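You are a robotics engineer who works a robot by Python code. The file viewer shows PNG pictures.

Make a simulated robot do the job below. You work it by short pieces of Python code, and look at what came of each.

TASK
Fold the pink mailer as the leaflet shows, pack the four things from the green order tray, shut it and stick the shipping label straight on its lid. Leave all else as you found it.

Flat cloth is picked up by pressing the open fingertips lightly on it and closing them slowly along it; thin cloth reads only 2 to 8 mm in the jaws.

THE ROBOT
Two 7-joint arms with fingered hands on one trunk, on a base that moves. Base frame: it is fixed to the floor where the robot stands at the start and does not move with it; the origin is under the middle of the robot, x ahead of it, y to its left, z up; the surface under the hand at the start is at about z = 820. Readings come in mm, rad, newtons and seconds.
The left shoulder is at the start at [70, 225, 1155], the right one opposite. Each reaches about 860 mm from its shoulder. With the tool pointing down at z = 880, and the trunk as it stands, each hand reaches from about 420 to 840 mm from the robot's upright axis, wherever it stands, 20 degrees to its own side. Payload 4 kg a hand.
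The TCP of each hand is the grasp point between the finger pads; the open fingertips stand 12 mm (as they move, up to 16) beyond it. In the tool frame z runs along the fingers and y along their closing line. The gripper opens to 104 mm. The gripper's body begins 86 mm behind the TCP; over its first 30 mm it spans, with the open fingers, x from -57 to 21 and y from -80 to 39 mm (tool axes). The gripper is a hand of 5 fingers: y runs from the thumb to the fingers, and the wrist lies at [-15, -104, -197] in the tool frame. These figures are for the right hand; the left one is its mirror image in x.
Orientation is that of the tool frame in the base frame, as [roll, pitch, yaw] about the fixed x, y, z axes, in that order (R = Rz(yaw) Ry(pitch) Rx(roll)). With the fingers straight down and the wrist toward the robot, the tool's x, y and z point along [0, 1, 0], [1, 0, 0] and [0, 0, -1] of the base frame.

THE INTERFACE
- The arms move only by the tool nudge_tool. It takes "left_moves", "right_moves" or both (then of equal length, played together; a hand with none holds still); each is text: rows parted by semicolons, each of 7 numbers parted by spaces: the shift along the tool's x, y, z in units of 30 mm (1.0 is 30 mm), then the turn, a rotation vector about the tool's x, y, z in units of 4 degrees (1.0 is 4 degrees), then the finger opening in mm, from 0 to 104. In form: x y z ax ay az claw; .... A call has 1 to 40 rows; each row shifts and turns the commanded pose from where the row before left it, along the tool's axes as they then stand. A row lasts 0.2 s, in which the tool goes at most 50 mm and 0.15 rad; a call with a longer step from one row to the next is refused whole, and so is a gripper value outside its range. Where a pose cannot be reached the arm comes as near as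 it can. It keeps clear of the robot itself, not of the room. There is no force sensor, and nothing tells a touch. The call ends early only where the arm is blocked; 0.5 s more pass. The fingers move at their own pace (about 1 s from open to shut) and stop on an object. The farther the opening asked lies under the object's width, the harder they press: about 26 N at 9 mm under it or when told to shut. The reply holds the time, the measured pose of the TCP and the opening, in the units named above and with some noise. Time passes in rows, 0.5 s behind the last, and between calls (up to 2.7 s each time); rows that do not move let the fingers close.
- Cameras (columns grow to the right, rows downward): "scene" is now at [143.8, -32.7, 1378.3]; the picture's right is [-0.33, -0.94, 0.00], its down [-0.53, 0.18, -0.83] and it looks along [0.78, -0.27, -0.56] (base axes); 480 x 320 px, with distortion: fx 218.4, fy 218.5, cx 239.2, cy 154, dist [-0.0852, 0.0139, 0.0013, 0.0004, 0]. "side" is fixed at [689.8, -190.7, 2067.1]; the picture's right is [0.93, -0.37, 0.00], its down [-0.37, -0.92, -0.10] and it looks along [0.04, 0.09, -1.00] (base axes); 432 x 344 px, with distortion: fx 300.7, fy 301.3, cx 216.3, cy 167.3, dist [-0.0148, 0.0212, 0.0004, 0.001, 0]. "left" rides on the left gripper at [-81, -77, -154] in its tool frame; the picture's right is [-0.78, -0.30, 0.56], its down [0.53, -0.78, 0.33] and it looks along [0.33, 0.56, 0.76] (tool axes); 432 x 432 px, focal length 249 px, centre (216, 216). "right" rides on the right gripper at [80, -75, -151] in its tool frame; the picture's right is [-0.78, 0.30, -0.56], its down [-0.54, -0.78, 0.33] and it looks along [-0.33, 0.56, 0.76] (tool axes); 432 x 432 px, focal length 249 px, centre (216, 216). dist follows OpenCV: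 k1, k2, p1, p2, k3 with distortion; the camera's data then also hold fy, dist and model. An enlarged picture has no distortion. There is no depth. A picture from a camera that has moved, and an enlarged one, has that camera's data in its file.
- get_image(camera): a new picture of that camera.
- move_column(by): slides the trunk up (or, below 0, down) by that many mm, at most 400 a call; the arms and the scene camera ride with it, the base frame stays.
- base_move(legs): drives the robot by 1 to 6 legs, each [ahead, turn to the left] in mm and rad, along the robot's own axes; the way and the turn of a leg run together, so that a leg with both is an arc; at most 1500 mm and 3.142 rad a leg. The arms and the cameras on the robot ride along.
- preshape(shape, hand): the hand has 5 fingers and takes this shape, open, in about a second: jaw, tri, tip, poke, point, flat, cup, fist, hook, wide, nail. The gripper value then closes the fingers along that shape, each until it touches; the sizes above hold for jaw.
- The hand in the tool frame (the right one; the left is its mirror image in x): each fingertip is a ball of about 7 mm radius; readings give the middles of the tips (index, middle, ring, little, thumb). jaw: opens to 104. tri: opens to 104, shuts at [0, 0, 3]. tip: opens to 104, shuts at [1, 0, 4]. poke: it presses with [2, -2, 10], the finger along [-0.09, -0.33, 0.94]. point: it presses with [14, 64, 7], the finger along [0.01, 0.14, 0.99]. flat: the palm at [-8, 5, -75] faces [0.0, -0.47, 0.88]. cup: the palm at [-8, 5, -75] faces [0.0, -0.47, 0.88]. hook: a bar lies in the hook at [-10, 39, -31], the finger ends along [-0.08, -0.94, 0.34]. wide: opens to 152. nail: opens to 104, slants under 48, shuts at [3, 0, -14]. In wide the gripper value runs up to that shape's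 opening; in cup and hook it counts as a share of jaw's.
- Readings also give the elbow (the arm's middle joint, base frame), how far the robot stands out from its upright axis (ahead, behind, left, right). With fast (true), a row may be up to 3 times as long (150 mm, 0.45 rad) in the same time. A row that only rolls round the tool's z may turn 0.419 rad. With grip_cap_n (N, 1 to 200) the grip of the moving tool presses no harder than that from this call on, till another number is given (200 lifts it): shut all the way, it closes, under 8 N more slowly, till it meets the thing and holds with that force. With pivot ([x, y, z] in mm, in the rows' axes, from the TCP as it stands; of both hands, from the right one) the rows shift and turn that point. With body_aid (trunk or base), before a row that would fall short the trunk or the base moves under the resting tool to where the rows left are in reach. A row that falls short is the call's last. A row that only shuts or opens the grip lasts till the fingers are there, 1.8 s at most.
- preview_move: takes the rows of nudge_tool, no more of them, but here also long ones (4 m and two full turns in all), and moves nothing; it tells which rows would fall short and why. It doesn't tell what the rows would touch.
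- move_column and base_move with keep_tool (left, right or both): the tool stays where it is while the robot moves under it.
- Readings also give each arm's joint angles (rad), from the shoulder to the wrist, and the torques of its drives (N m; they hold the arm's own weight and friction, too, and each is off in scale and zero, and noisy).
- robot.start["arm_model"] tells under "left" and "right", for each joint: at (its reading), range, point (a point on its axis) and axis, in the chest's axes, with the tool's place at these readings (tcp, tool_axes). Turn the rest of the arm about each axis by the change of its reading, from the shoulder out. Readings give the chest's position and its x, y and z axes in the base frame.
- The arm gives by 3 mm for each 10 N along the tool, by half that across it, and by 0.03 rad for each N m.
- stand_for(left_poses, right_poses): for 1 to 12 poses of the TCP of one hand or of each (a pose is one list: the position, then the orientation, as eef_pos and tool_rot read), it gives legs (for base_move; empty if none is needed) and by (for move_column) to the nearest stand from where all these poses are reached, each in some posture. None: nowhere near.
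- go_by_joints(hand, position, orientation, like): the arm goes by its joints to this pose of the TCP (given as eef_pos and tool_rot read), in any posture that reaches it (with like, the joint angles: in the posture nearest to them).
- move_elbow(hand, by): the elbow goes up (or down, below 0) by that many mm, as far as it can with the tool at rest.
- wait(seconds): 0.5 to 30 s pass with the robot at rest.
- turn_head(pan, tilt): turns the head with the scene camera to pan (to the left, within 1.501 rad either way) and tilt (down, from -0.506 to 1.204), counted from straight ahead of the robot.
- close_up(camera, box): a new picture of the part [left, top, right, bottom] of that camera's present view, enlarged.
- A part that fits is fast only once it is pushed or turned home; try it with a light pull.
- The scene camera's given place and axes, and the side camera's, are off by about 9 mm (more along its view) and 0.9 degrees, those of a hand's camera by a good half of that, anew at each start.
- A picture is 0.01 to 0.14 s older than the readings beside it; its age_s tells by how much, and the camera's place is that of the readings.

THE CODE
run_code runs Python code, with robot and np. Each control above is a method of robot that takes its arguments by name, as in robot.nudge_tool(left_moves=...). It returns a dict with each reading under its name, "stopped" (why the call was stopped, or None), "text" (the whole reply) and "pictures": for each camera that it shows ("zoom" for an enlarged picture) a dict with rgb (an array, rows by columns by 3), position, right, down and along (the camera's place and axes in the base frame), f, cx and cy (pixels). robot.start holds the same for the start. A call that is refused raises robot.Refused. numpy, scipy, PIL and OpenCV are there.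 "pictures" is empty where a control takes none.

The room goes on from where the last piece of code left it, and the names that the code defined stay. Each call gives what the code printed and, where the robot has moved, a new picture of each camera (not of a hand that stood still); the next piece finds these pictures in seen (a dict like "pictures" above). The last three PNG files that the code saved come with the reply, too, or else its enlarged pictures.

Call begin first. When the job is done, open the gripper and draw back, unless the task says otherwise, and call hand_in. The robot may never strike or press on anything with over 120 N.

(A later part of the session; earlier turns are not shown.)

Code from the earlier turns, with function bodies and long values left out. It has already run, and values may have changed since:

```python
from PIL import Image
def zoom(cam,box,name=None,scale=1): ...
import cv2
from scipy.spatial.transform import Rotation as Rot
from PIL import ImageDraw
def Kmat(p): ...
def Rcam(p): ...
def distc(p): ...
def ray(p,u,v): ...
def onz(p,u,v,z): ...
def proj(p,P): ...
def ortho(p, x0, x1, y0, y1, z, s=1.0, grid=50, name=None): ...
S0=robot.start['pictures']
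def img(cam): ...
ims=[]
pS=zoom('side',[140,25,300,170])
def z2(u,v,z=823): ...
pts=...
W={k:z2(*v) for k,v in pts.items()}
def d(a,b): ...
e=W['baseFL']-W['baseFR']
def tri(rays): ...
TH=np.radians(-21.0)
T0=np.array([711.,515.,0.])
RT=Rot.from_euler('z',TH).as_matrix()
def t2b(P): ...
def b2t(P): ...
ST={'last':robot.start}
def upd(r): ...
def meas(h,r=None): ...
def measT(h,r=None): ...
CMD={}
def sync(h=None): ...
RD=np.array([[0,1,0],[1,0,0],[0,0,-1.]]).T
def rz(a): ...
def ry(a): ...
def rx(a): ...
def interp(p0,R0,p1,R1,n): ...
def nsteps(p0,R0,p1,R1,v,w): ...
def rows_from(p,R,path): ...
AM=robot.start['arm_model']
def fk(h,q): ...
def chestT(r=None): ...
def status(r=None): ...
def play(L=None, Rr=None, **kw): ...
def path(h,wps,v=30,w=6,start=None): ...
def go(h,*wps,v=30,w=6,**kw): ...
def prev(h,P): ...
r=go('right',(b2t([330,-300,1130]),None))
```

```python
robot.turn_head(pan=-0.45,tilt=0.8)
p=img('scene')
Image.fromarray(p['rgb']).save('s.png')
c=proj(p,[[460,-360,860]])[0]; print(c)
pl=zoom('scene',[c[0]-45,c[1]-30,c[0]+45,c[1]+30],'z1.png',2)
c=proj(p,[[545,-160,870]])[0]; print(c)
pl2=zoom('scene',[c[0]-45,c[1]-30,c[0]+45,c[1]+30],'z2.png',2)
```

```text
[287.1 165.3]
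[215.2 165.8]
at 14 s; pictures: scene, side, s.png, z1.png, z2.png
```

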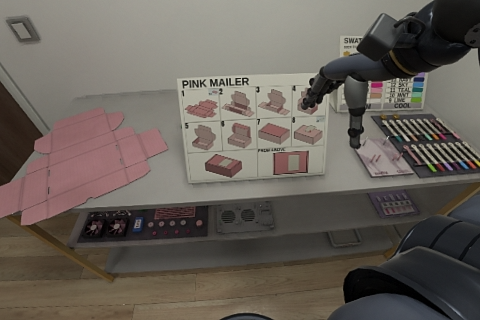

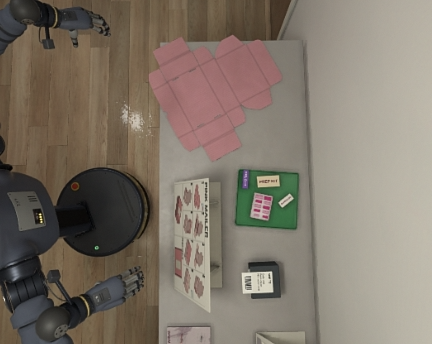

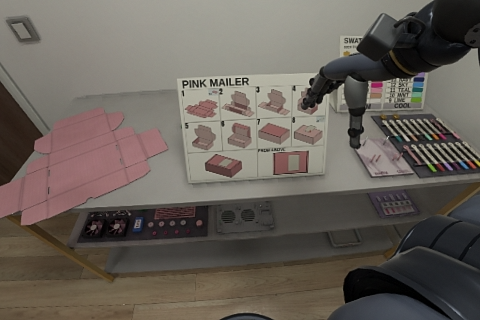

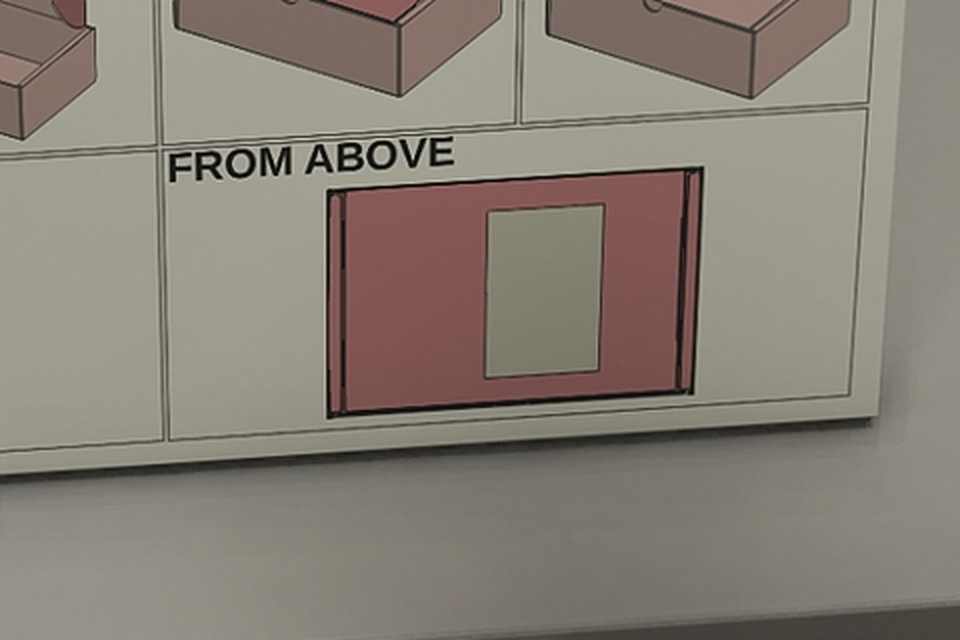

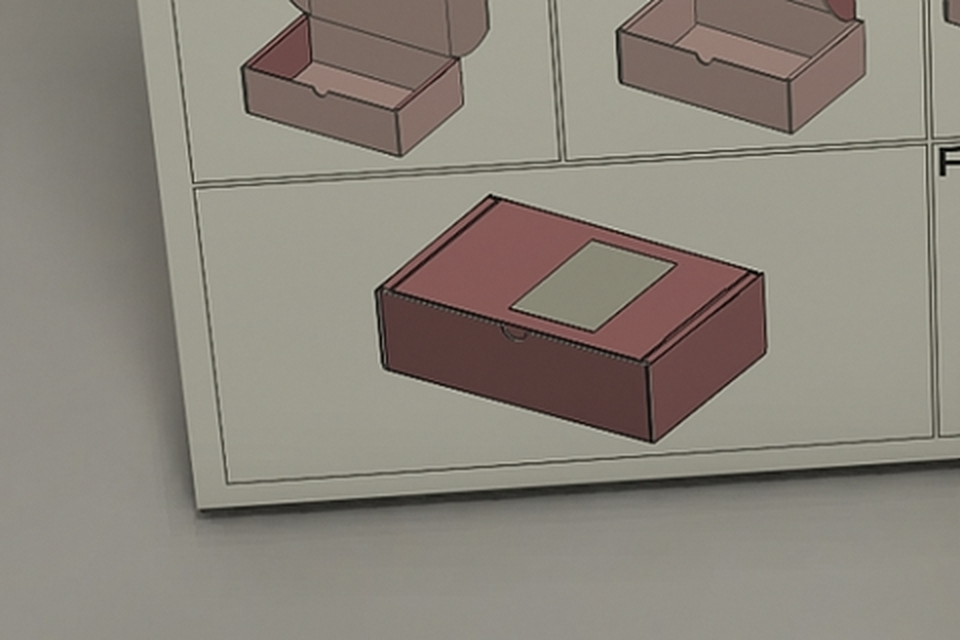

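```python
Hm=cv2.getPerspectiveTransform(np.float32([(328,190),(704,167),(693,393),(328,416)]),np.float32([(-122,80),(122,80),(122,-80),(-122,-80)]))
print(cv2.perspectiveTransform(np.float32([[(487,211),(605,204),(599,371),(484,379)]]),Hm))
r=go('left',(b2t([340,280,1100]),None)); status()
def orthoT(p,x0,x1,y0,y1,z,s=1.0,grid=50,name=None):
    q=dict(p); q['position']=b2t(p['position'])
    for k in ['right','down','along']: q[k]=RT.T@np.array(p[k])
    return ortho(q,x0,x1,y0,y1,z,s,grid,name)
def toT(p):
    q=dict(p); q['position']=b2t(p['position'])
    for k in ['right','down','along']: q[k]=RT.T@np.array(p[k])
    return q
robot.turn_head(pan=1.2,tilt=0.5)
pf=img('scene')
Image.fromarray(pf['rgb']).resize((960,640)).save('s.png')
orthoT(pf,-1800,900,-900,1800,0,0.3,300,'o1.png')
```

```text
[[[-18.6  58.8]
  [ 58.3  58.6]
  [ 58.3 -59.7]
  [-18.3 -60.2]]]
t 16.6 stopped: None
L [-259.3 -344.1 1102.7] err [2.8 8.3 2.7] [0.1 0.  0.1] open 103.7 jaw q [ 0.37  1.79  0.25  2.52  1.67 -1.38  0.99] elb [-617. -203. 1234.]
R [ -64.9 -897.7 1127.4] err [-1.3 -0.3 -2.6] [0. 0. 0.] open 103.4 jaw q [-0.64  1.6   1.47  2.48  1.72 -1.68  0.95] elb [ -198. -1219.  1179.]
chest [-479.5 -734.8 1156.4] hd 21.0
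at 19 s; pictures: scene, left, side, s.png, o1.png
```

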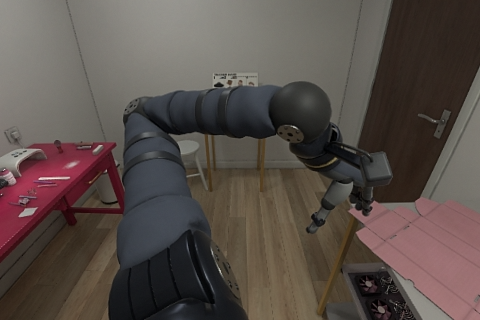

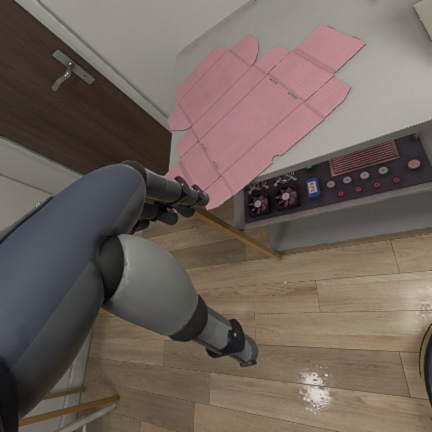

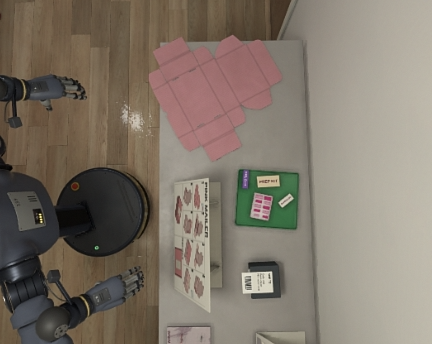

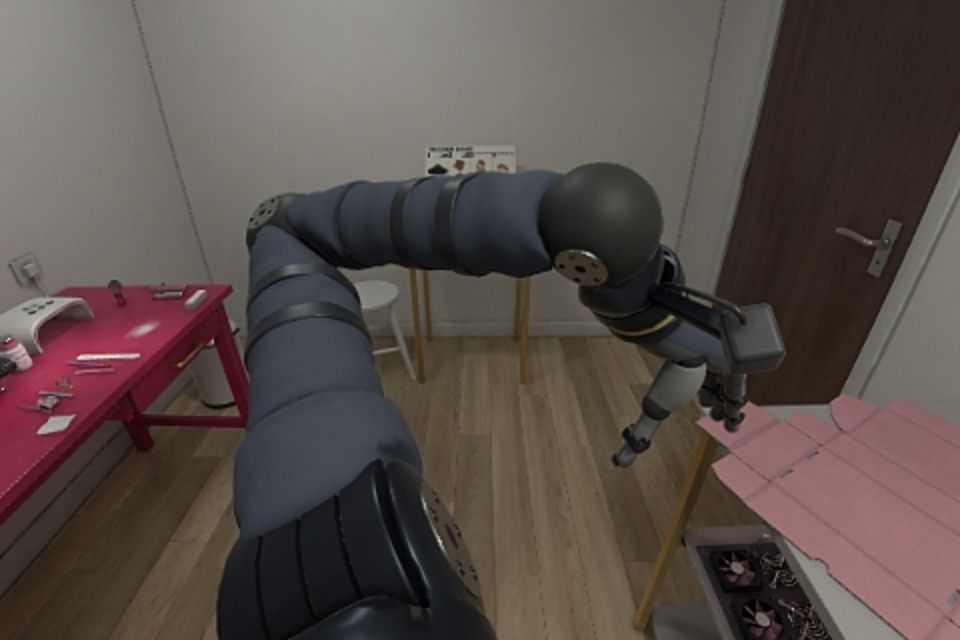

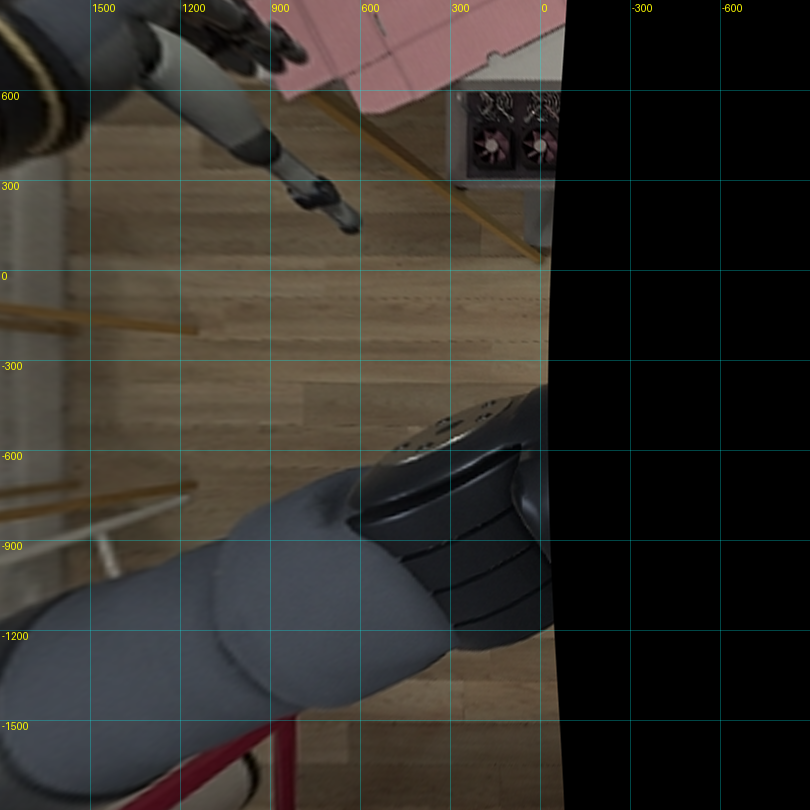

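```python
def baseT():
    x,y,h=ST['last']['robot x, y, heading']; P=b2t([x,y,0]); return P[0],P[1],np.degrees(h-TH)
def wrap(a): return (a+180)%360-180
def drive(X,Y,H,back=False,**kw):
    x,y,h=baseT(); dd=np.hypot(X-x,Y-y); a=np.degrees(np.arctan2(Y-y,X-x))
    if back: a=wrap(a+180); dd=-dd
    legs=[]
    if abs(dd)>3:
        legs=[[0,np.radians(wrap(a-h))],[dd,0],[0,np.radians(wrap(H-a))]]
    else: legs=[[0,np.radians(wrap(H-h))]]
    legs=[[float(l[0]),float(l[1])] for l in legs if abs(l[0])>1 or abs(l[1])>0.004]
    r=upd(robot.base_move(legs=legs,**kw)); sync(); print('base',np.array(baseT()),r['stopped']); return r
def column(by,**kw):
    r=upd(robot.move_column(by=float(by),**kw)); sync(); return r
column(80)
drive(-400,-230,0)
upd(robot.turn_head(pan=0,tilt=0.85))
status()
```

```text
base [-398.7 -226.4   -0.2] None
t 31.0 stopped: None
L [ -51.7   59.9 1183.2] err [0.3 0.4 0.4] [0. 0. 0.] open 103.7 jaw q [ 0.36  1.78  0.26  2.51  1.67 -1.39  0.99] elb [-333.  320. 1311.]
R [ -71.4 -527.7 1207.3] err [-0.3 -0.  -0.8] [0. 0. 0.] open 103.4 jaw q [-0.73  1.6   1.56  2.48  1.72 -1.68  0.95] elb [-309. -783. 1259.]
chest [-399.4 -227.  1236. ] hd -0.1
at 31 s; pictures: scene, right, left, side
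```

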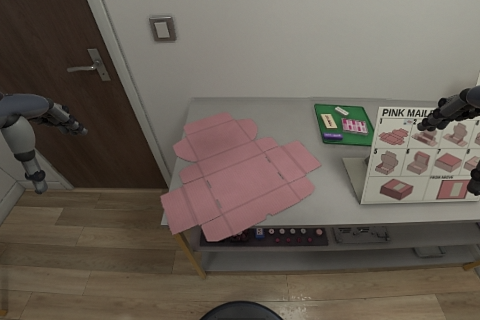

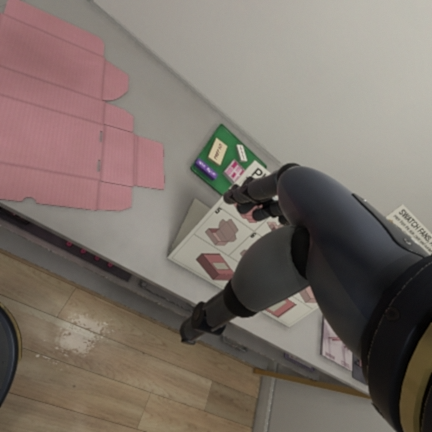

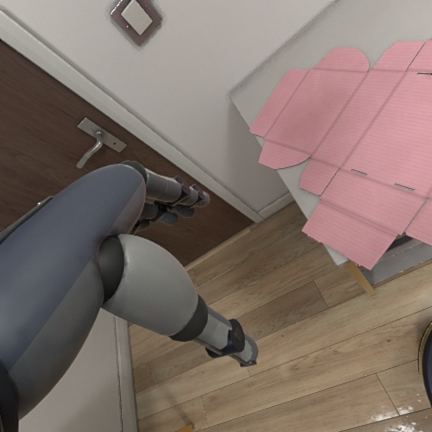

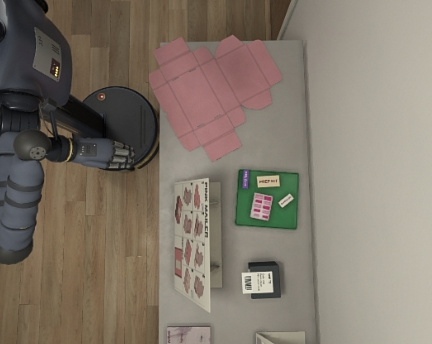

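```python
Rv=ry(30)@rz(75)@RD
print(Rv)
P=path('right',[((60,-330,1180),rz(30)@RD),((30,-250,1160),Rv)])
print(prev('right',P))
r=play(None,P); status()
def zoomat(cam,PT,half,name=None,scale=1,asp=None):
    p=toT(img(cam)); c=proj(p,[PT])[0]
    H,Wd=p['rgb'].shape[:2]; a=asp or H/Wd
    l=np.clip(c[0]-half,0,Wd-2*half); t=np.clip(c[1]-half*a,0,H-2*half*a)
    return toT(zoom(cam,[float(l),float(t),float(l+2*half),float(t+2*half*a)],name,scale))
ims=[]
for sh,g in [('jaw',104),('jaw',0),('nail',40),('nail',0),('poke',0),('point',0),('flat',104),('tip',0),('hook',104)]:
    if ST['last']['right_shape']!=sh: upd(robot.preshape(shape=sh,hand='right'))
    if sh in('jaw','nail','tip'): go('right',(None,None,g))
    p,R=measT('right')
    z=zoomat('scene',p+R@np.array([0,0,-55]),80)
    ims.append(z['rgb']); print(sh,g,ST['last']['right_opening'],ST['last']['right_fingertips'])
Image.fromarray(np.vstack([np.hstack(ims[i:i+3]) for i in (0,3,6)])).save('hands.png')
```

```text
[[-0.8  0.2 -0.5]
 [ 0.3  1.   0. ]
 [ 0.5 -0.1 -0.9]]
right hand would fall short: row 17 (row 17: joint 1, 2 at its end (1 is at the shoulder); short by 5.0 mm and 0.052 rad; another posture of the arm reaches the last pose; with body_aid the robot looks for a place from which the rows are in reach)
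right fingertips at the last pose, as now bent (base frame): [[676.0, 323.0, 1152.0], [688.0, 314.0, 1143.0], [701.0, 304.0, 1138.0], [719.0, 291.0, 1148.0], [615.0, 223.0, 1165.0]]
t 34.9 stopped: None
L [ -52.    59.8 1183.3] err [-0.   0.4  0.5] [0. 0. 0.] open 103.7 jaw q [ 0.36  1.78  0.26  2.51  1.66 -1.39  0.99] elb [-335.  318. 1314.]
R [  30.1 -256.2 1160.2] err [ 0.1 -6.2  0.2] [-0.4 -1.6 -1.9] open 103.7 jaw q [-1.16  2.56  1.32  1.67  2.48 -1.14 -0.22] elb [ -67. -618. 1346.]
chest [-399.3 -226.2 1238.1] hd -0.1
jaw 104 103.7 [[6.2, 57.7, 3.3], [-11.0, 59.3, 4.3], [-27.5, 58.8, 0.4], [-43.0, 57.2, -18.6], [0.2, -58.7, 1.9]]
jaw 0 0.0 [[5.5, 4.1, 5.0], [-10.9, 2.6, 4.6], [-26.7, 4.2, -0.1], [-43.4, 5.2, -12.4], [-0.3, -7.4, 4.1]]
nail 40 40.9 [[2.0, 26.6, -13.4], [-8.7, -3.4, -48.1], [-24.1, -6.6, -55.6], [-36.3, -7.8, -61.7], [2.0, -27.2, -15.3]]
nail 0 0.0 [[4.0, 4.9, -14.0], [-8.5, -4.2, -47.5], [-25.1, -6.7, -55.3], [-37.2, -7.4, -62.0], [3.2, -8.3, -14.0]]
poke 0 0.0 [[1.5, 2.9, 3.6], [-9.4, -2.9, -42.0], [-25.1, -6.5, -50.0], [-39.0, -8.8, -56.5], [11.1, -0.5, -37.6]]
point 0 0.0 [[12.3, 59.5, 2.0], [-10.0, -8.8, -52.3], [-25.2, -9.9, -58.2], [-39.2, -10.2, -61.2], [18.8, 32.4, -26.8]]
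flat 104 0.0 [[11.0, 92.1, -19.1], [-11.2, 98.0, -10.8], [-32.3, 94.3, -19.4], [-53.6, 65.1, -26.1], [40.9, 57.0, -47.2]]
tip 0 0.0 [[1.9, 4.1, 3.6], [-8.9, -4.2, -47.2], [-24.6, -7.0, -55.6], [-35.9, -8.6, -61.3], [0.3, -8.8, 3.9]]
hook 104 40.1 [[8.0, 33.0, -16.0], [-9.7, 41.1, -8.2], [-27.4, 34.2, -13.2], [-48.2, 25.6, -28.8], [49.8, 49.6, -43.0]]
at 55 s; pictures: scene, right, side, hands.png
```

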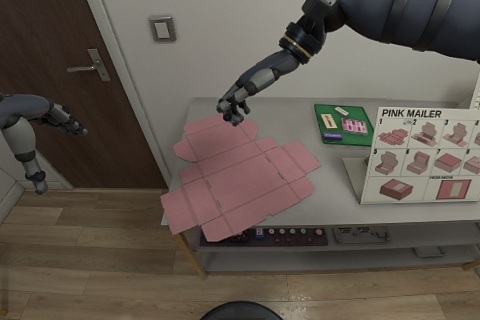

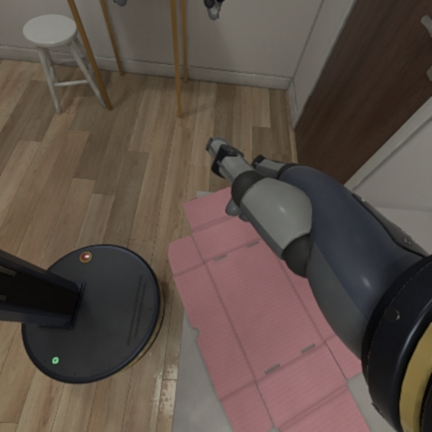

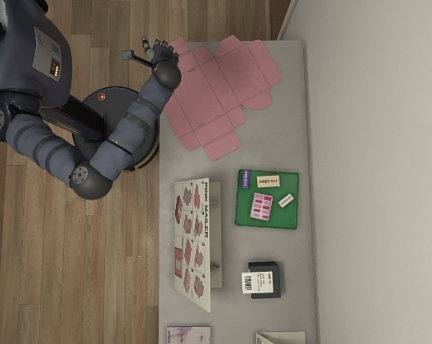

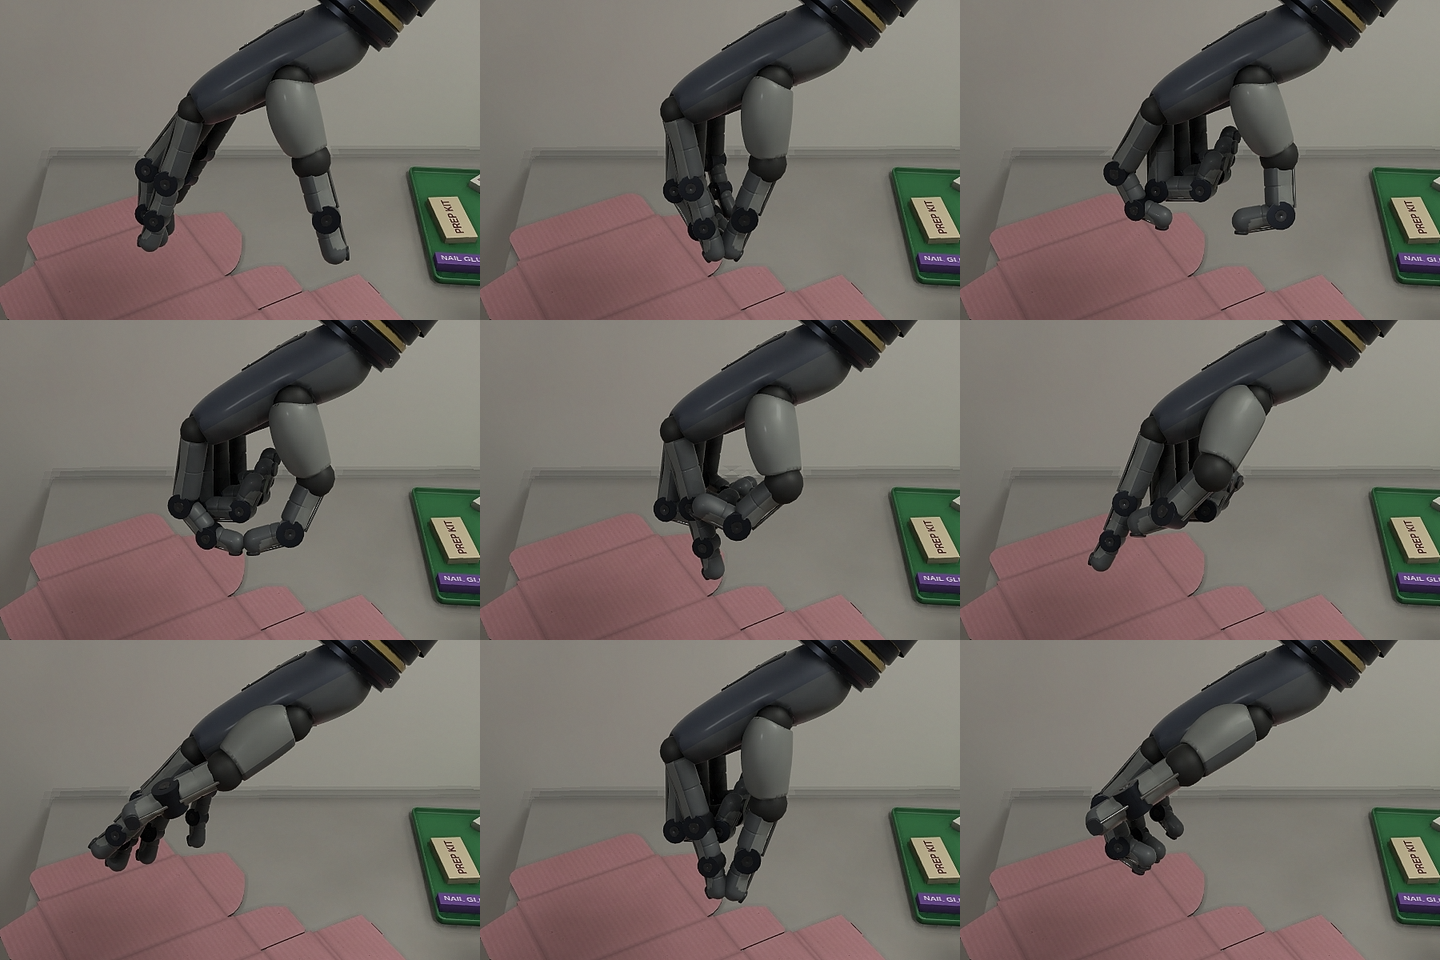

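```python
upd(robot.preshape(shape='nail',hand='right'))
go('right',(None,None,44))
p,R=measT('right')
zn=zoomat('scene',p+R@np.array([0,0,-20]),40,'z1.png',2)
print(ST['last']['right_fingertips'])
tips=np.array(ST['last']['right_fingertips'])
print(proj(zn,p+tips@R.T)*2)
print(proj(zn,p+np.array([[2,0,0],[2,0,-10],[2,10,0]])@R.T)*2)
upd(robot.preshape(shape='jaw',hand='right')); sync(); CMD['right'][2]=104
P=path('right',[((0,-400,1200),rz(20)@RD),((-70,-530,1200),RD)])
print(prev('right',P)); play(None,P); status()
```

```text
[[1.3, 30.3, -14.2], [-8.6, -2.4, -47.5], [-25.0, -7.3, -54.5], [-37.3, -8.2, -61.0], [1.4, -29.5, -15.2]]
[[283.4 348.8]
 [511.7 132.9]
 [567.2  75.3]
 [589.9  25.4]
 [667.6 370.6]]
[[469.9 454.9]
 [472.  391. ]
 [406.9 449.6]]
every row is in reach
right fingertips at the last pose, as now bent (base frame): [[512.0, 31.0, 1196.0], [506.0, 15.0, 1195.0], [495.0, 2.0, 1198.0], [489.0, -13.0, 1215.0], [401.0, 67.0, 1198.0]]
t 61.9 stopped: None
L [ -50.8   60.1 1182.7] err [-0.2 -0.5  0.3] [0. 0. 0.] open 103.7 jaw q [ 0.36  1.78  0.26  2.51  1.67 -1.39  0.99] elb [-336.  319. 1313.]
R [ -69.7 -530.1 1199.7] err [ 0.3 -0.1 -0.3] [ 0.3 -0.3 -0.2] open 98.0 jaw q [-0.09  1.57  0.89  2.5   1.69 -1.66  0.94] elb [-313. -783. 1246.]
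chest [-398.2 -226.4 1235.7] hd -0.1
at 62 s; pictures: scene, right, side, z1.png
```

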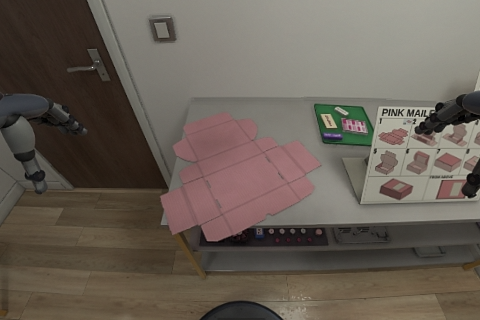

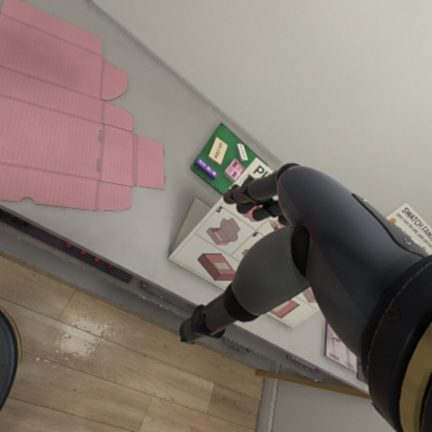

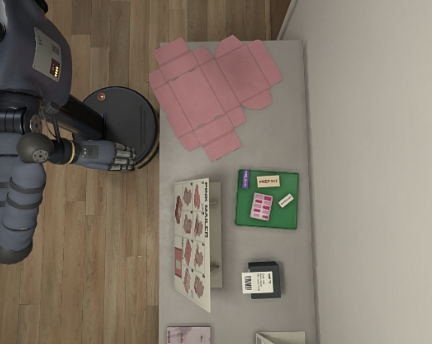

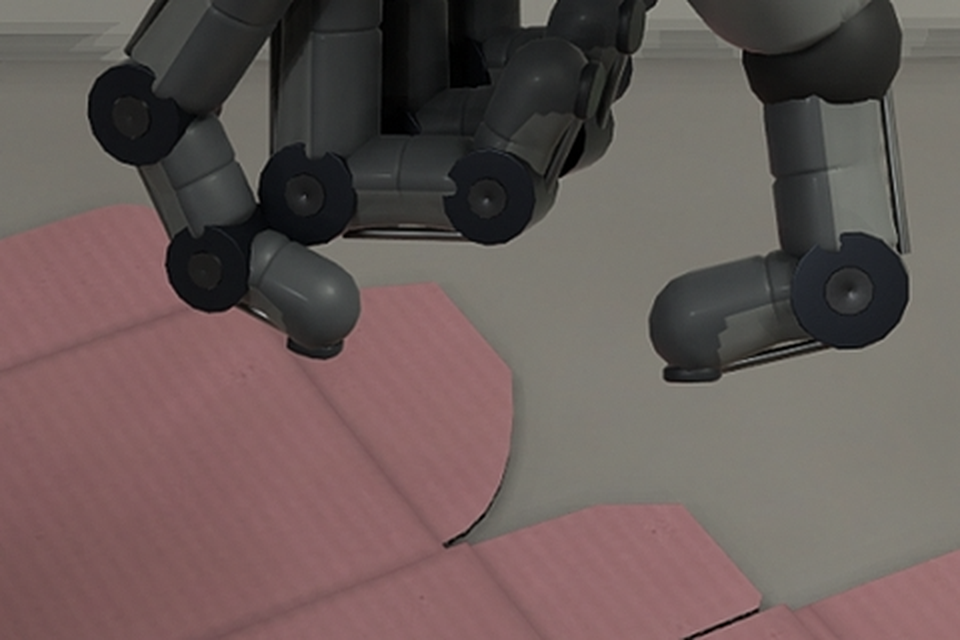

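```python
def orthoF(p,O,A,B,a0,a1,b0,b1,s=1.0):
    # plane O + a*A + b*B ; image up = +a, left = +b ; p in T frame
    H=int(round((a1-a0)*s)); Wd=int(round((b1-b0)*s))
    xs=a1-(np.arange(H)+.5)/s; ys=b1-(np.arange(Wd)+.5)/s
    X,Y=np.meshgrid(xs,ys,indexing='ij')
    uv=proj(p,np.array(O)+X.reshape(-1,1)*np.array(A)+Y.reshape(-1,1)*np.array(B)).reshape(H,Wd,2).astype(np.float32)
    h,w=p['rgb'].shape[:2]
    ok=(uv[...,0]>=1)&(uv[...,0]<w-2)&(uv[...,1]>=1)&(uv[...,1]<h-2)
    return cv2.remap(p['rgb'],uv[...,0],uv[...,1],cv2.INTER_CUBIC),ok
def gridim(im,a0,a1,b0,b1,s,grid,name=None):
    I=Image.fromarray(im); d=ImageDraw.Draw(I,'RGBA'); H,Wd=im.shape[:2]
    for x in np.arange(np.ceil(a0/grid)*grid,a1,grid):
        d.line([(0,(a1-x)*s),(Wd,(a1-x)*s)],fill=(0,255,255,60)); d.text((2,(a1-x)*s),f'{x:.0f}',fill=(255,255,0))
    for y in np.arange(np.ceil(b0/grid)*grid,b1,grid):
        d.line([((b1-y)*s,0),((b1-y)*s,H)],fill=(0,255,255,60)); d.text(((b1-y)*s+2,2),f'{y:.0f}',fill=(255,255,0))
    if name: I.save(name)
    return I
tiles=[toT(zoom('side',[l,t,l+80,t+64])) for l in (143,210) for t in (28,66,102)]
C0=b2t(np.mean([W[k] for k in ['baseFL','baseFR','baseBL','baseBR']],0)); yaw0=27.3
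print(C0)
def mosaic(tiles,O,A,B,a0,a1,b0,b1,s):
    acc=0;wt=0
    for t in tiles:
        im,ok=orthoF(t,O,A,B,a0,a1,b0,b1,s); w=cv2.distanceTransform(ok.astype(np.uint8),cv2.DIST_L2,3)[...,None]
        acc=acc+im*w; wt=wt+w
    return (acc/np.maximum(wt,1e-6)).astype(np.uint8)
A=rz(yaw0)[:,0];B=rz(yaw0)[:,1]
ref=mosaic(tiles,C0,A,B,-170,400,-300,300,2)
gridim(ref,-170,400,-300,300,2,50,'ref.png')
```

```text
[ 153.3 -246.9  823. ]
at 62 s; pictures: ref.png
```

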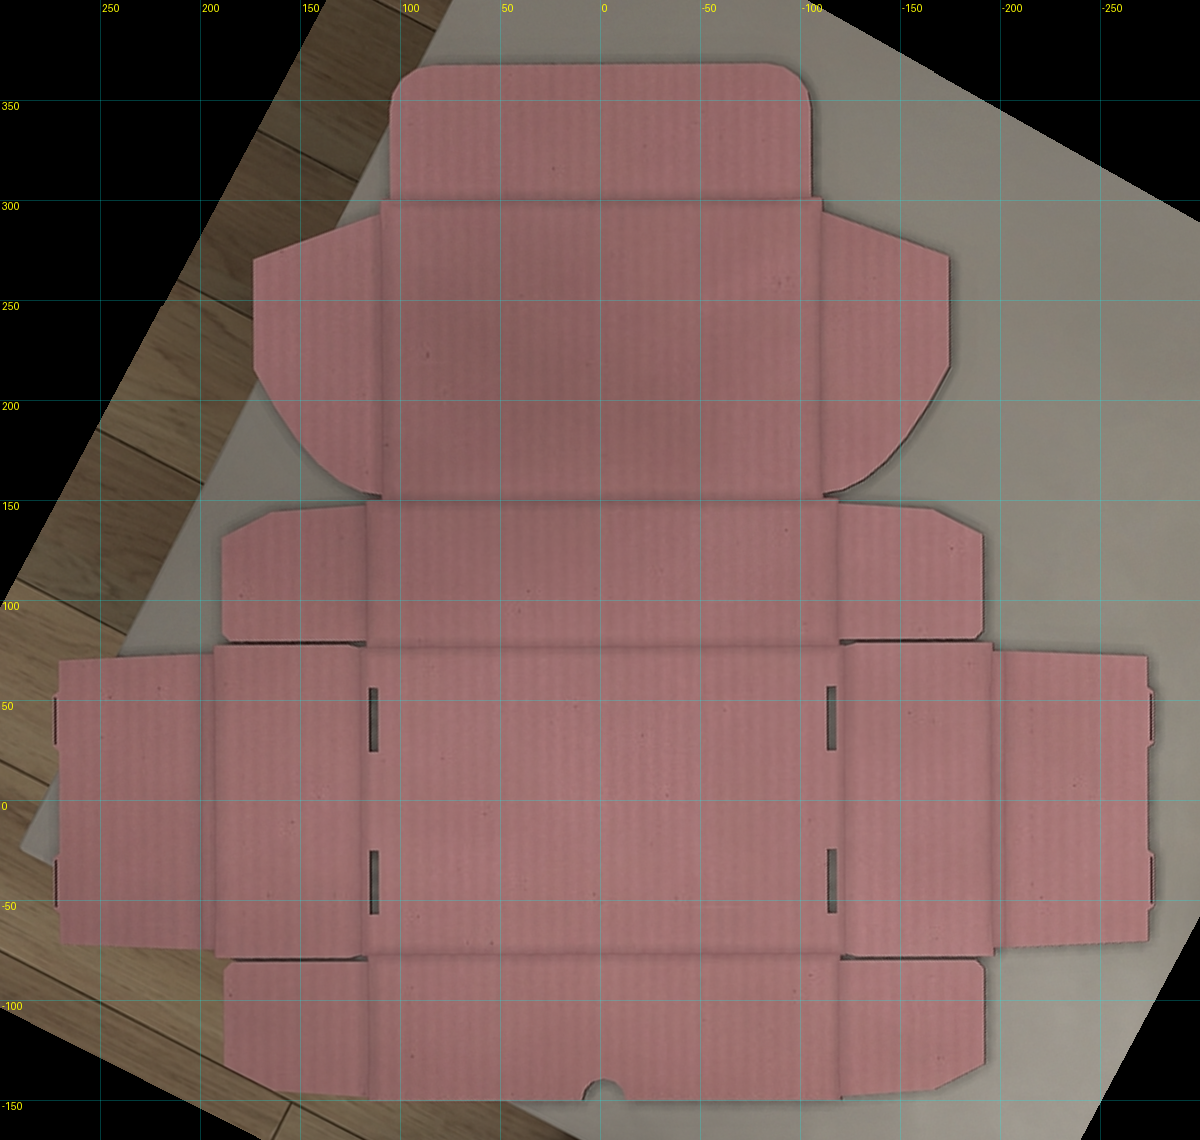

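```python
from scipy.optimize import least_squares
def ikT(h,p,R,q0=None,chest=None,wnull=0.0,qn=None):
    c,C=chest or chestT(); pc=C.T@(np.array(p,float)-c); Rc=C.T@R
    rg=np.array(AM[h]['range']); q0=np.array(ST['last'][h+'_joint angles'] if q0 is None else q0)
    q0=np.clip(q0,rg[:,0]+.03,rg[:,1]-.03); qn=q0 if qn is None else qn
    def f(q):
        t,Q,_,_=fk(h,q); return np.r_[t-pc,Rot.from_matrix(Q@Rc.T).as_rotvec()*300,(q-qn)*0.5]
    s=least_squares(f,q0,bounds=(rg[:,0]+.02,rg[:,1]-.02),max_nfev=60)
    return s.x,np.linalg.norm(s.fun[:6])
OBS=[]
def grab(cam,zoombox=None):
    p=toT(img(cam) if zoombox is None else zoom(cam,zoombox)); p['cam']=cam; return p
OBS.append(grab('scene',[150,100,330,250]))
OBS.append(grab('side',[140,25,300,170]))
for h,poses in [('right',[((0,-420,1130),rz(10)@RD),((100,-400,1100),rz(35)@RD),((60,-380,1120),rz(-10)@ry(-15)@RD),((-70,-530,1200),RD)]),
                ('left',[((60,-20,1130),RD),((120,-40,1100),rz(-35)@RD),((60,-80,1120),rz(10)@ry(-15)@RD),((-40,80,1180),RD)])]:
    for pp,R in poses:
        P=path(h,[(pp,R,104)]); t=prev(h,P)
        if 'every row' not in t: print(h,pp,t[:200]); continue
        go(h,(pp,R,104)); robot.wait(seconds=0.5)
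        OBS.append(grab(h))
status()
ims=[o['rgb'] for o in OBS[2:]]
while len(ims)<8: ims.append(ims[0]*0)
Image.fromarray(np.vstack([np.hstack(ims[:4]),np.hstack(ims[4:8])])).save('obs.png')
```

```text
right (0, -420, 1130) right hand would fall short: row 3 (row 3: joint 4 at its end (1 is at the shoulder); short by 31.0 mm and 0.035 rad; another posture of the arm reaches the last pose; with body_aid the robot looks fo
right (-70, -530, 1200) right hand would fall short: row 2, 3, 4, 5, 6, 7, 8 (row 2: joint 4 at its end (1 is at the shoulder); short by 10.0 mm and 0.017 rad; another posture of the arm reaches the last pose; with body_aid 
left (-40, 80, 1180) left hand would fall short: row 2, 3, 4, 5 (row 2: joint 4 at its end (1 is at the shoulder); short by 9.0 mm and 0.017 rad; another posture of the arm reaches the last pose; with body_aid the robot l
t 73.3 stopped: None
L [  59.6  -80.4 1120.4] err [-0.4 -0.4  0.4] [-0.2 -0.4 -0.1] open 103.7 jaw q [-0.8   2.48  0.98  2.45  1.01 -1.38  2.03] elb [-124.  186. 1420.]
R [  61.7 -379.5 1118.6] err [ 1.7  0.5 -1.4] [ 0.2 -0.3  0. ] open 98.0 jaw q [-0.78  2.47  0.95  2.45  1.   -1.36  2.01] elb [-131. -643. 1417.]
chest [-398.4 -227.7 1236.1] hd -0.1
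at 74 s; pictures: scene, right, left, side, obs.png
```

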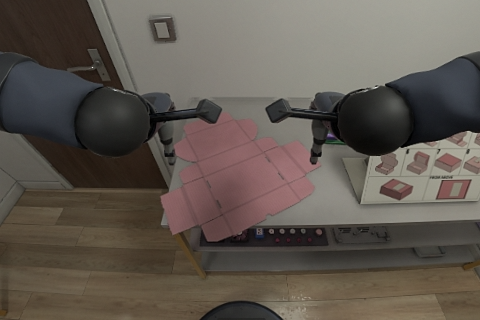

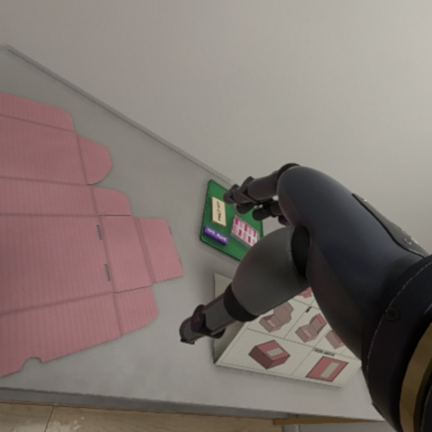

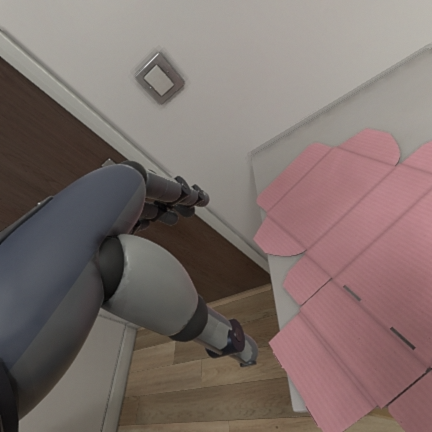

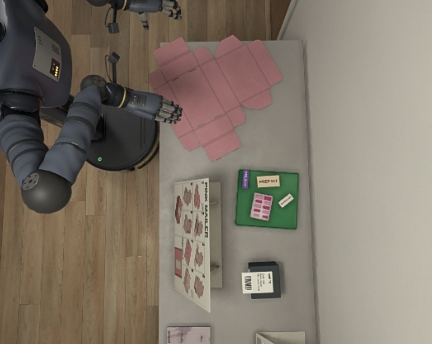

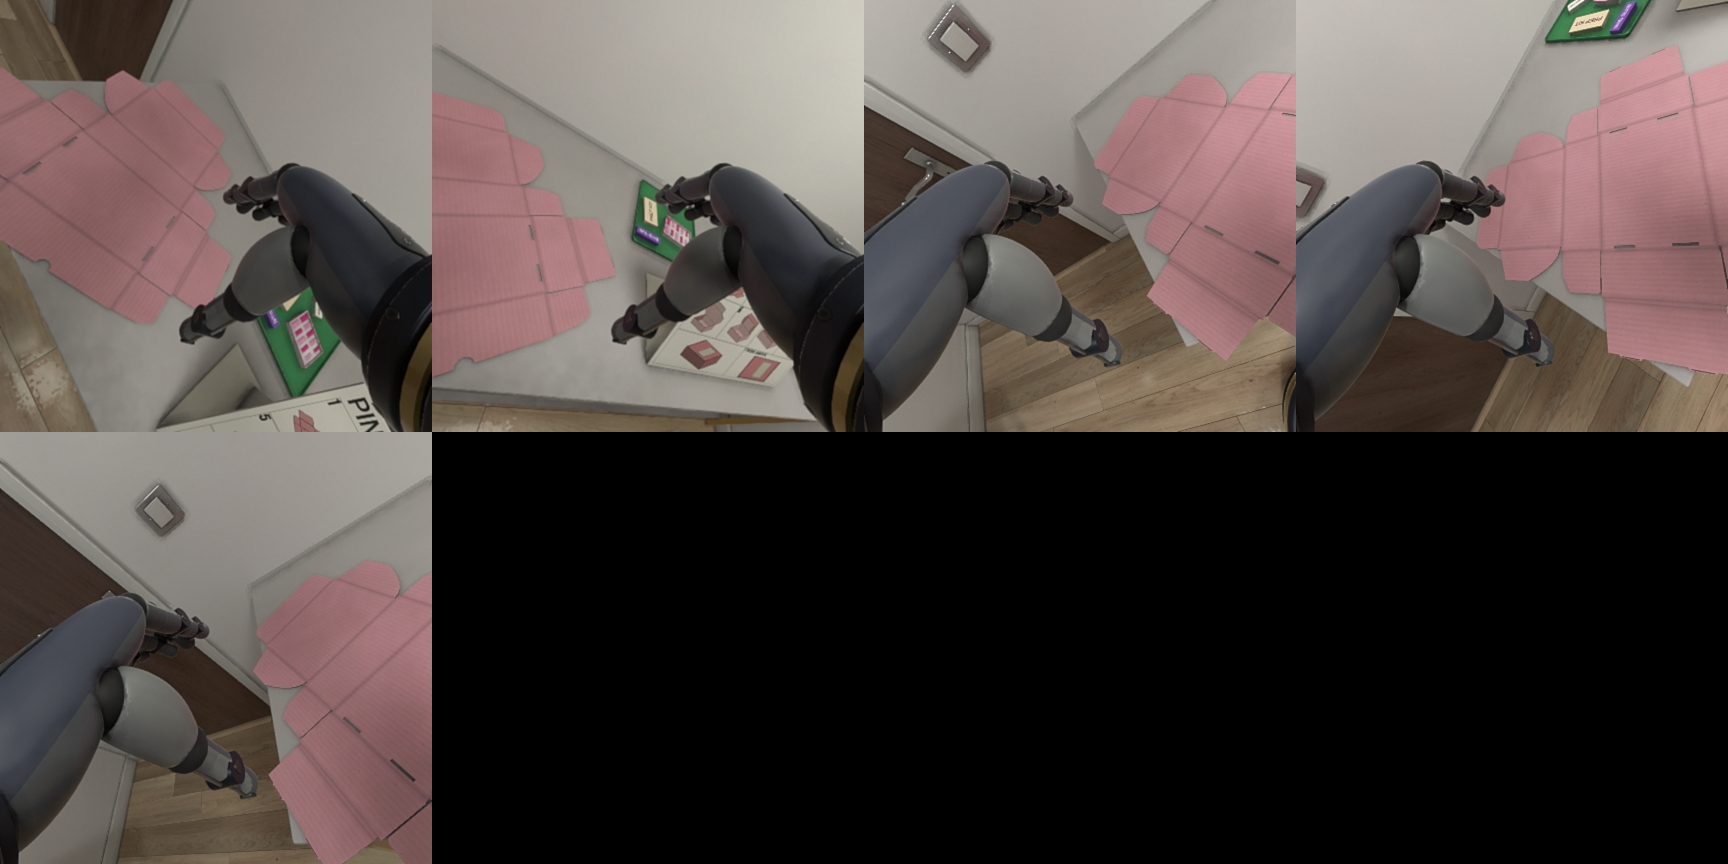

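```python
# blank outline (a,b) half, b>0
half=[(-150,12),(-150,118),(-145,166),(-132,190),(-84,190),(-80,186),None,(-79,194),(-74.5,194),(-71,272),None,(71,272),(74.5,194),(79,194),None,(80,186),(84,190),(132,190),(145,166),(148.5,118),None,(152.5,110),(155,121),(160,131),(168,141),(180,151),(196,162),(216,174),(271,174),(294,110),None,(300,105),(348,105),(357,102),(364,95),(368,84),(368,0)]
def outline_samples(step=8):
    out=[]
    for sgn in (1,-1):
        for p0,p1 in zip(half[:-1],half[1:]):
            if p0 is None or p1 is None: continue
            a=np.array([p0[0],p0[1]*sgn],float);b=np.array([p1[0],p1[1]*sgn],float); L=np.linalg.norm(b-a)
            if L<8: continue
            n=max(1,int(L/step)); t=(b-a)/L; nr=np.array([-t[1],t[0]])*sgn
            for i in range(n): out.append(np.r_[a+(b-a)*(i+.5)/n,nr])
        for aa in list(np.arange(-20,21,8))+[-64,64]: out.append(np.array([aa,272*sgn,0,sgn],float))
    return np.array(out)
OS=outline_samples()
def pinkness(rgb):
    f=rgb.astype(np.float32)+5; s=f.sum(2)
    return (f[...,0]-f[...,1]-1.2*np.maximum(f[...,1]-f[...,2],0))/s*3*np.clip(s/300,0,1)
def corr(p,d):
    q=dict(p); R=Rcam(p); q['position']=np.array(p['position'])+R.T@d[:3]
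    R2=Rot.from_rotvec(np.radians(d[3:6])).as_matrix()@R
    q['right'],q['down'],q['along']=R2; return q
cams=['scene','side','left','right']
def unpack(x): return {c:x[6*i:6*i+6] for i,c in enumerate(cams)},x[24:29]
def b2w(bp,ab):
    R=rz(bp[3]); return np.array(bp[:3])+(np.c_[ab*bp[4],np.zeros(len(ab))])@R.T
def findedges(p,bp,rng):
    pk=cv2.GaussianBlur(pinkness(p['rgb']),(0,0),0.7); ts=np.arange(-rng,rng+.01,.25); res=[]
    H,Wd=pk.shape
    for i,s in enumerate(OS):
        uv=proj(p,b2w(bp,s[:2]+ts[:,None]*s[2:])).astype(np.float32)
        if uv.min()<2 or uv[:,0].max()>Wd-3 or uv[:,1].max()>H-3: continue
        v=cv2.remap(pk,uv[None,:,0],uv[None,:,1],cv2.INTER_LINEAR)[0]
        hi=v[:6].mean(); lo=v[-6:].mean()
        if hi<0.18 or lo>0.07: continue
        k=np.argmax(v<(hi+lo)/2)
        if (v[k+8:]>(hi+lo)/2).any(): continue
        res.append((i,uv[k]*.5+uv[k-1]*.5))
    return res
x=np.zeros(29); x[24:]=[153.3+0.7,-246.9-1.3,823,27.4,1]
def backproj(p,uv,bp):
    n=cv2.undistortPoints(np.array(uv,float)[:,None,:],Kmat(p),distc(p))[:,0]
    dd=np.c_[n,np.ones(len(n))]@Rcam(p); o=np.array(p['position'])
    P=o+dd*((bp[2]-o[2])/dd[:,2])[:,None]
    return ((P-bp[:3])@rz(bp[3]))[:,:2]/bp[4]
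nO=len(OBS); xx=np.r_[x,np.zeros(6*nO)]
for it,rng in enumerate([25,20,12,8,6,5]):
    D,bp=unpack(xx)
    E=[findedges(corr(corr(o,D[o['cam']]),xx[29+6*j:35+6*j]),bp,rng) for j,o in enumerate(OBS)]
    def f(xx,ret=False):
        D,bp=unpack(xx); r=[]
        for j,(o,e) in enumerate(zip(OBS,E)):
            idx=[a for a,b in e]; ab=backproj(corr(corr(o,D[o['cam']]),xx[29+6*j:35+6*j]),[b for a,b in e],bp)
            r.append(((ab-OS[idx,:2])*OS[idx,2:]).sum(1))
        if ret: return r
        pr=[D[c]/np.array([5,5,7,.5,.5,.5])/(1 if c in('scene','side') else .6) for c in cams]
        return np.concatenate([a/1.5 for a in r]+pr+[xx[29:]/np.tile([.4,.4,.4,.06,.06,.06],nO)])
    xx=least_squares(f,xx,loss='soft_l1',f_scale=1.5).x
    print([ (len(a),round(float(np.std(a)),2)) for a in f(xx,True)])
D,bp=unpack(xx)
np.set_printoptions(precision=2); print(D,bp,bp[4]*1000); np.set_printoptions(precision=1)
```

```text
[(202, 0.85), (208, 0.44), (154, 1.89), (105, 1.22), (125, 0.7), (136, 0.79), (107, 0.86)]
[(204, 0.51), (210, 0.42), (163, 2.14), (109, 0.56), (129, 0.48), (137, 0.57), (110, 0.6)]
[(207, 0.45), (212, 0.43), (167, 0.69), (110, 0.55), (133, 0.52), (140, 0.56), (115, 0.58)]
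[(212, 0.52), (216, 0.42), (168, 0.55), (112, 0.5), (137, 0.47), (144, 0.49), (122, 0.51)]
[(211, 0.4), (217, 0.38), (166, 0.43), (112, 0.44), (137, 0.41), (145, 0.43), (122, 0.44)]
[(212, 0.36), (218, 0.35), (166, 0.38), (112, 0.38), (137, 0.36), (145, 0.36), (117, 0.39)]
{'scene': array([ 3.28,  7.32, -1.94, -0.12,  0.55, -0.18]), 'side': array([-4.95, -7.05, -0.41,  0.04,  0.04, -0.13]), 'left': array([ 1.89, -1.21,  4.71,  0.15,  0.12, -0.06]), 'right': array([  1.91,   4.35, -18.92,   0.15,   0.25,  -0.08])} [ 148.48 -242.48  825.89   27.39    1.  ] 999.5769905340643
at 74 s; pictures: none, as the robot has not moved
```

```python
CAL={c:D[c].copy() for c in cams}; BP=bp.copy()
def grab(cam,zoombox=None):
    p=toT(img(cam) if zoombox is None else zoom(cam,zoombox)); q=corr(p,CAL[cam]); q['cam']=cam; return q
def sgo(h,*wps,v=30,w=6,force=False,**kw):
    P=path(h,wps,v,w)
    for s in range(0,1):
        t=prev(h,P[:40])
        if 'every row' not in t and not force:
            print('NOT MOVED',t.split('\n')[0][:400]); return None
    return play(P if h=='left' else None,P if h=='right' else None,**kw)
def tipsT(h,r=None):
    r=r or ST['last']; p,R=measT(h,r); return p+np.array(r[h+'_fingertips'])@R.T
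sgo('left',((60,60,1080),RD))
Rh=rz(35)@RD
sgo('right',((130,-300,1000),rz(20)@RD),((148,-243,880),Rh))
status()
for z in [850,844,841,839,837,835,833]:
    r=go('right',((148,-243,z),Rh),v=10)
    p,R=measT('right'); print(z,p,tipsT('right')[:,2],r['right_joint torques'])
```

```text
NOT MOVED right hand would fall short: row 6, 7, 8, 9, 10, 11 (row 6: joint 1, 2 at its end (1 is at the shoulder); short by 14.0 mm and 0.052 rad; another posture of the arm reaches the last pose; with body_aid the robot looks for a place from which the rows are in reach)
t 75.3 stopped: None
L [  57.    58.6 1077.8] err [-3.  -1.4 -2.2] [-0.2 -0.3 -0.2] open 103.7 jaw q [-0.65  1.89  0.69  2.31  1.19 -1.07  1.12] elb [-248.  309. 1318.]
R [  60.4 -379.  1118.7] err [ 0.4  1.  -1.3] [ 0.1 -0.2  0. ] open 98.0 jaw q [-0.78  2.47  0.95  2.45  1.   -1.36  2.01] elb [-133. -647. 1417.]
chest [-398.5 -225.6 1235.4] hd -0.1
850 [  99.7 -321.2 1001.9] [1007.1 1007.3 1011.9 1030.2  991. ] [13.52, 1.26, 6.31, -0.42, -0.64, -0.46, 0.01]
844 [  99.7 -322.2  998.9] [1004.1 1004.3 1008.9 1027.2  988. ] [13.75, 0.31, 6.06, -0.08, -0.79, -0.34, 0.0]
841 [  98.4 -324.3  997.3] [1002.5 1002.7 1007.3 1025.6  986.4] [14.08, 1.25, 6.14, -0.23, -0.67, -0.41, -0.02]
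839 [ 100.1 -323.1  995.2] [1000.4 1000.6 1005.2 1023.5  984.3] [13.89, 0.32, 6.14, -0.1, -0.72, -0.4, -0.02]
837 [ 100.2 -322.9  995.3] [1000.5 1000.7 1005.3 1023.6  984.4] [14.03, 0.4, 6.17, -0.12, -0.69, -0.43, -0.03]
835 [  99.6 -324.1  994.1] [ 999.4  999.4 1003.9 1022.1  983.2] [13.5, 1.27, 6.22, -0.41, -0.65, -0.49, 0.0]
833 [  99.9 -325.9  992.9] [ 998.2  998.2 1002.7 1020.9  982. ] [14.01, 0.39, 6.07, -0.08, -0.71, -0.4, -0.03]
at 82 s; pictures: scene, right, left, side
```

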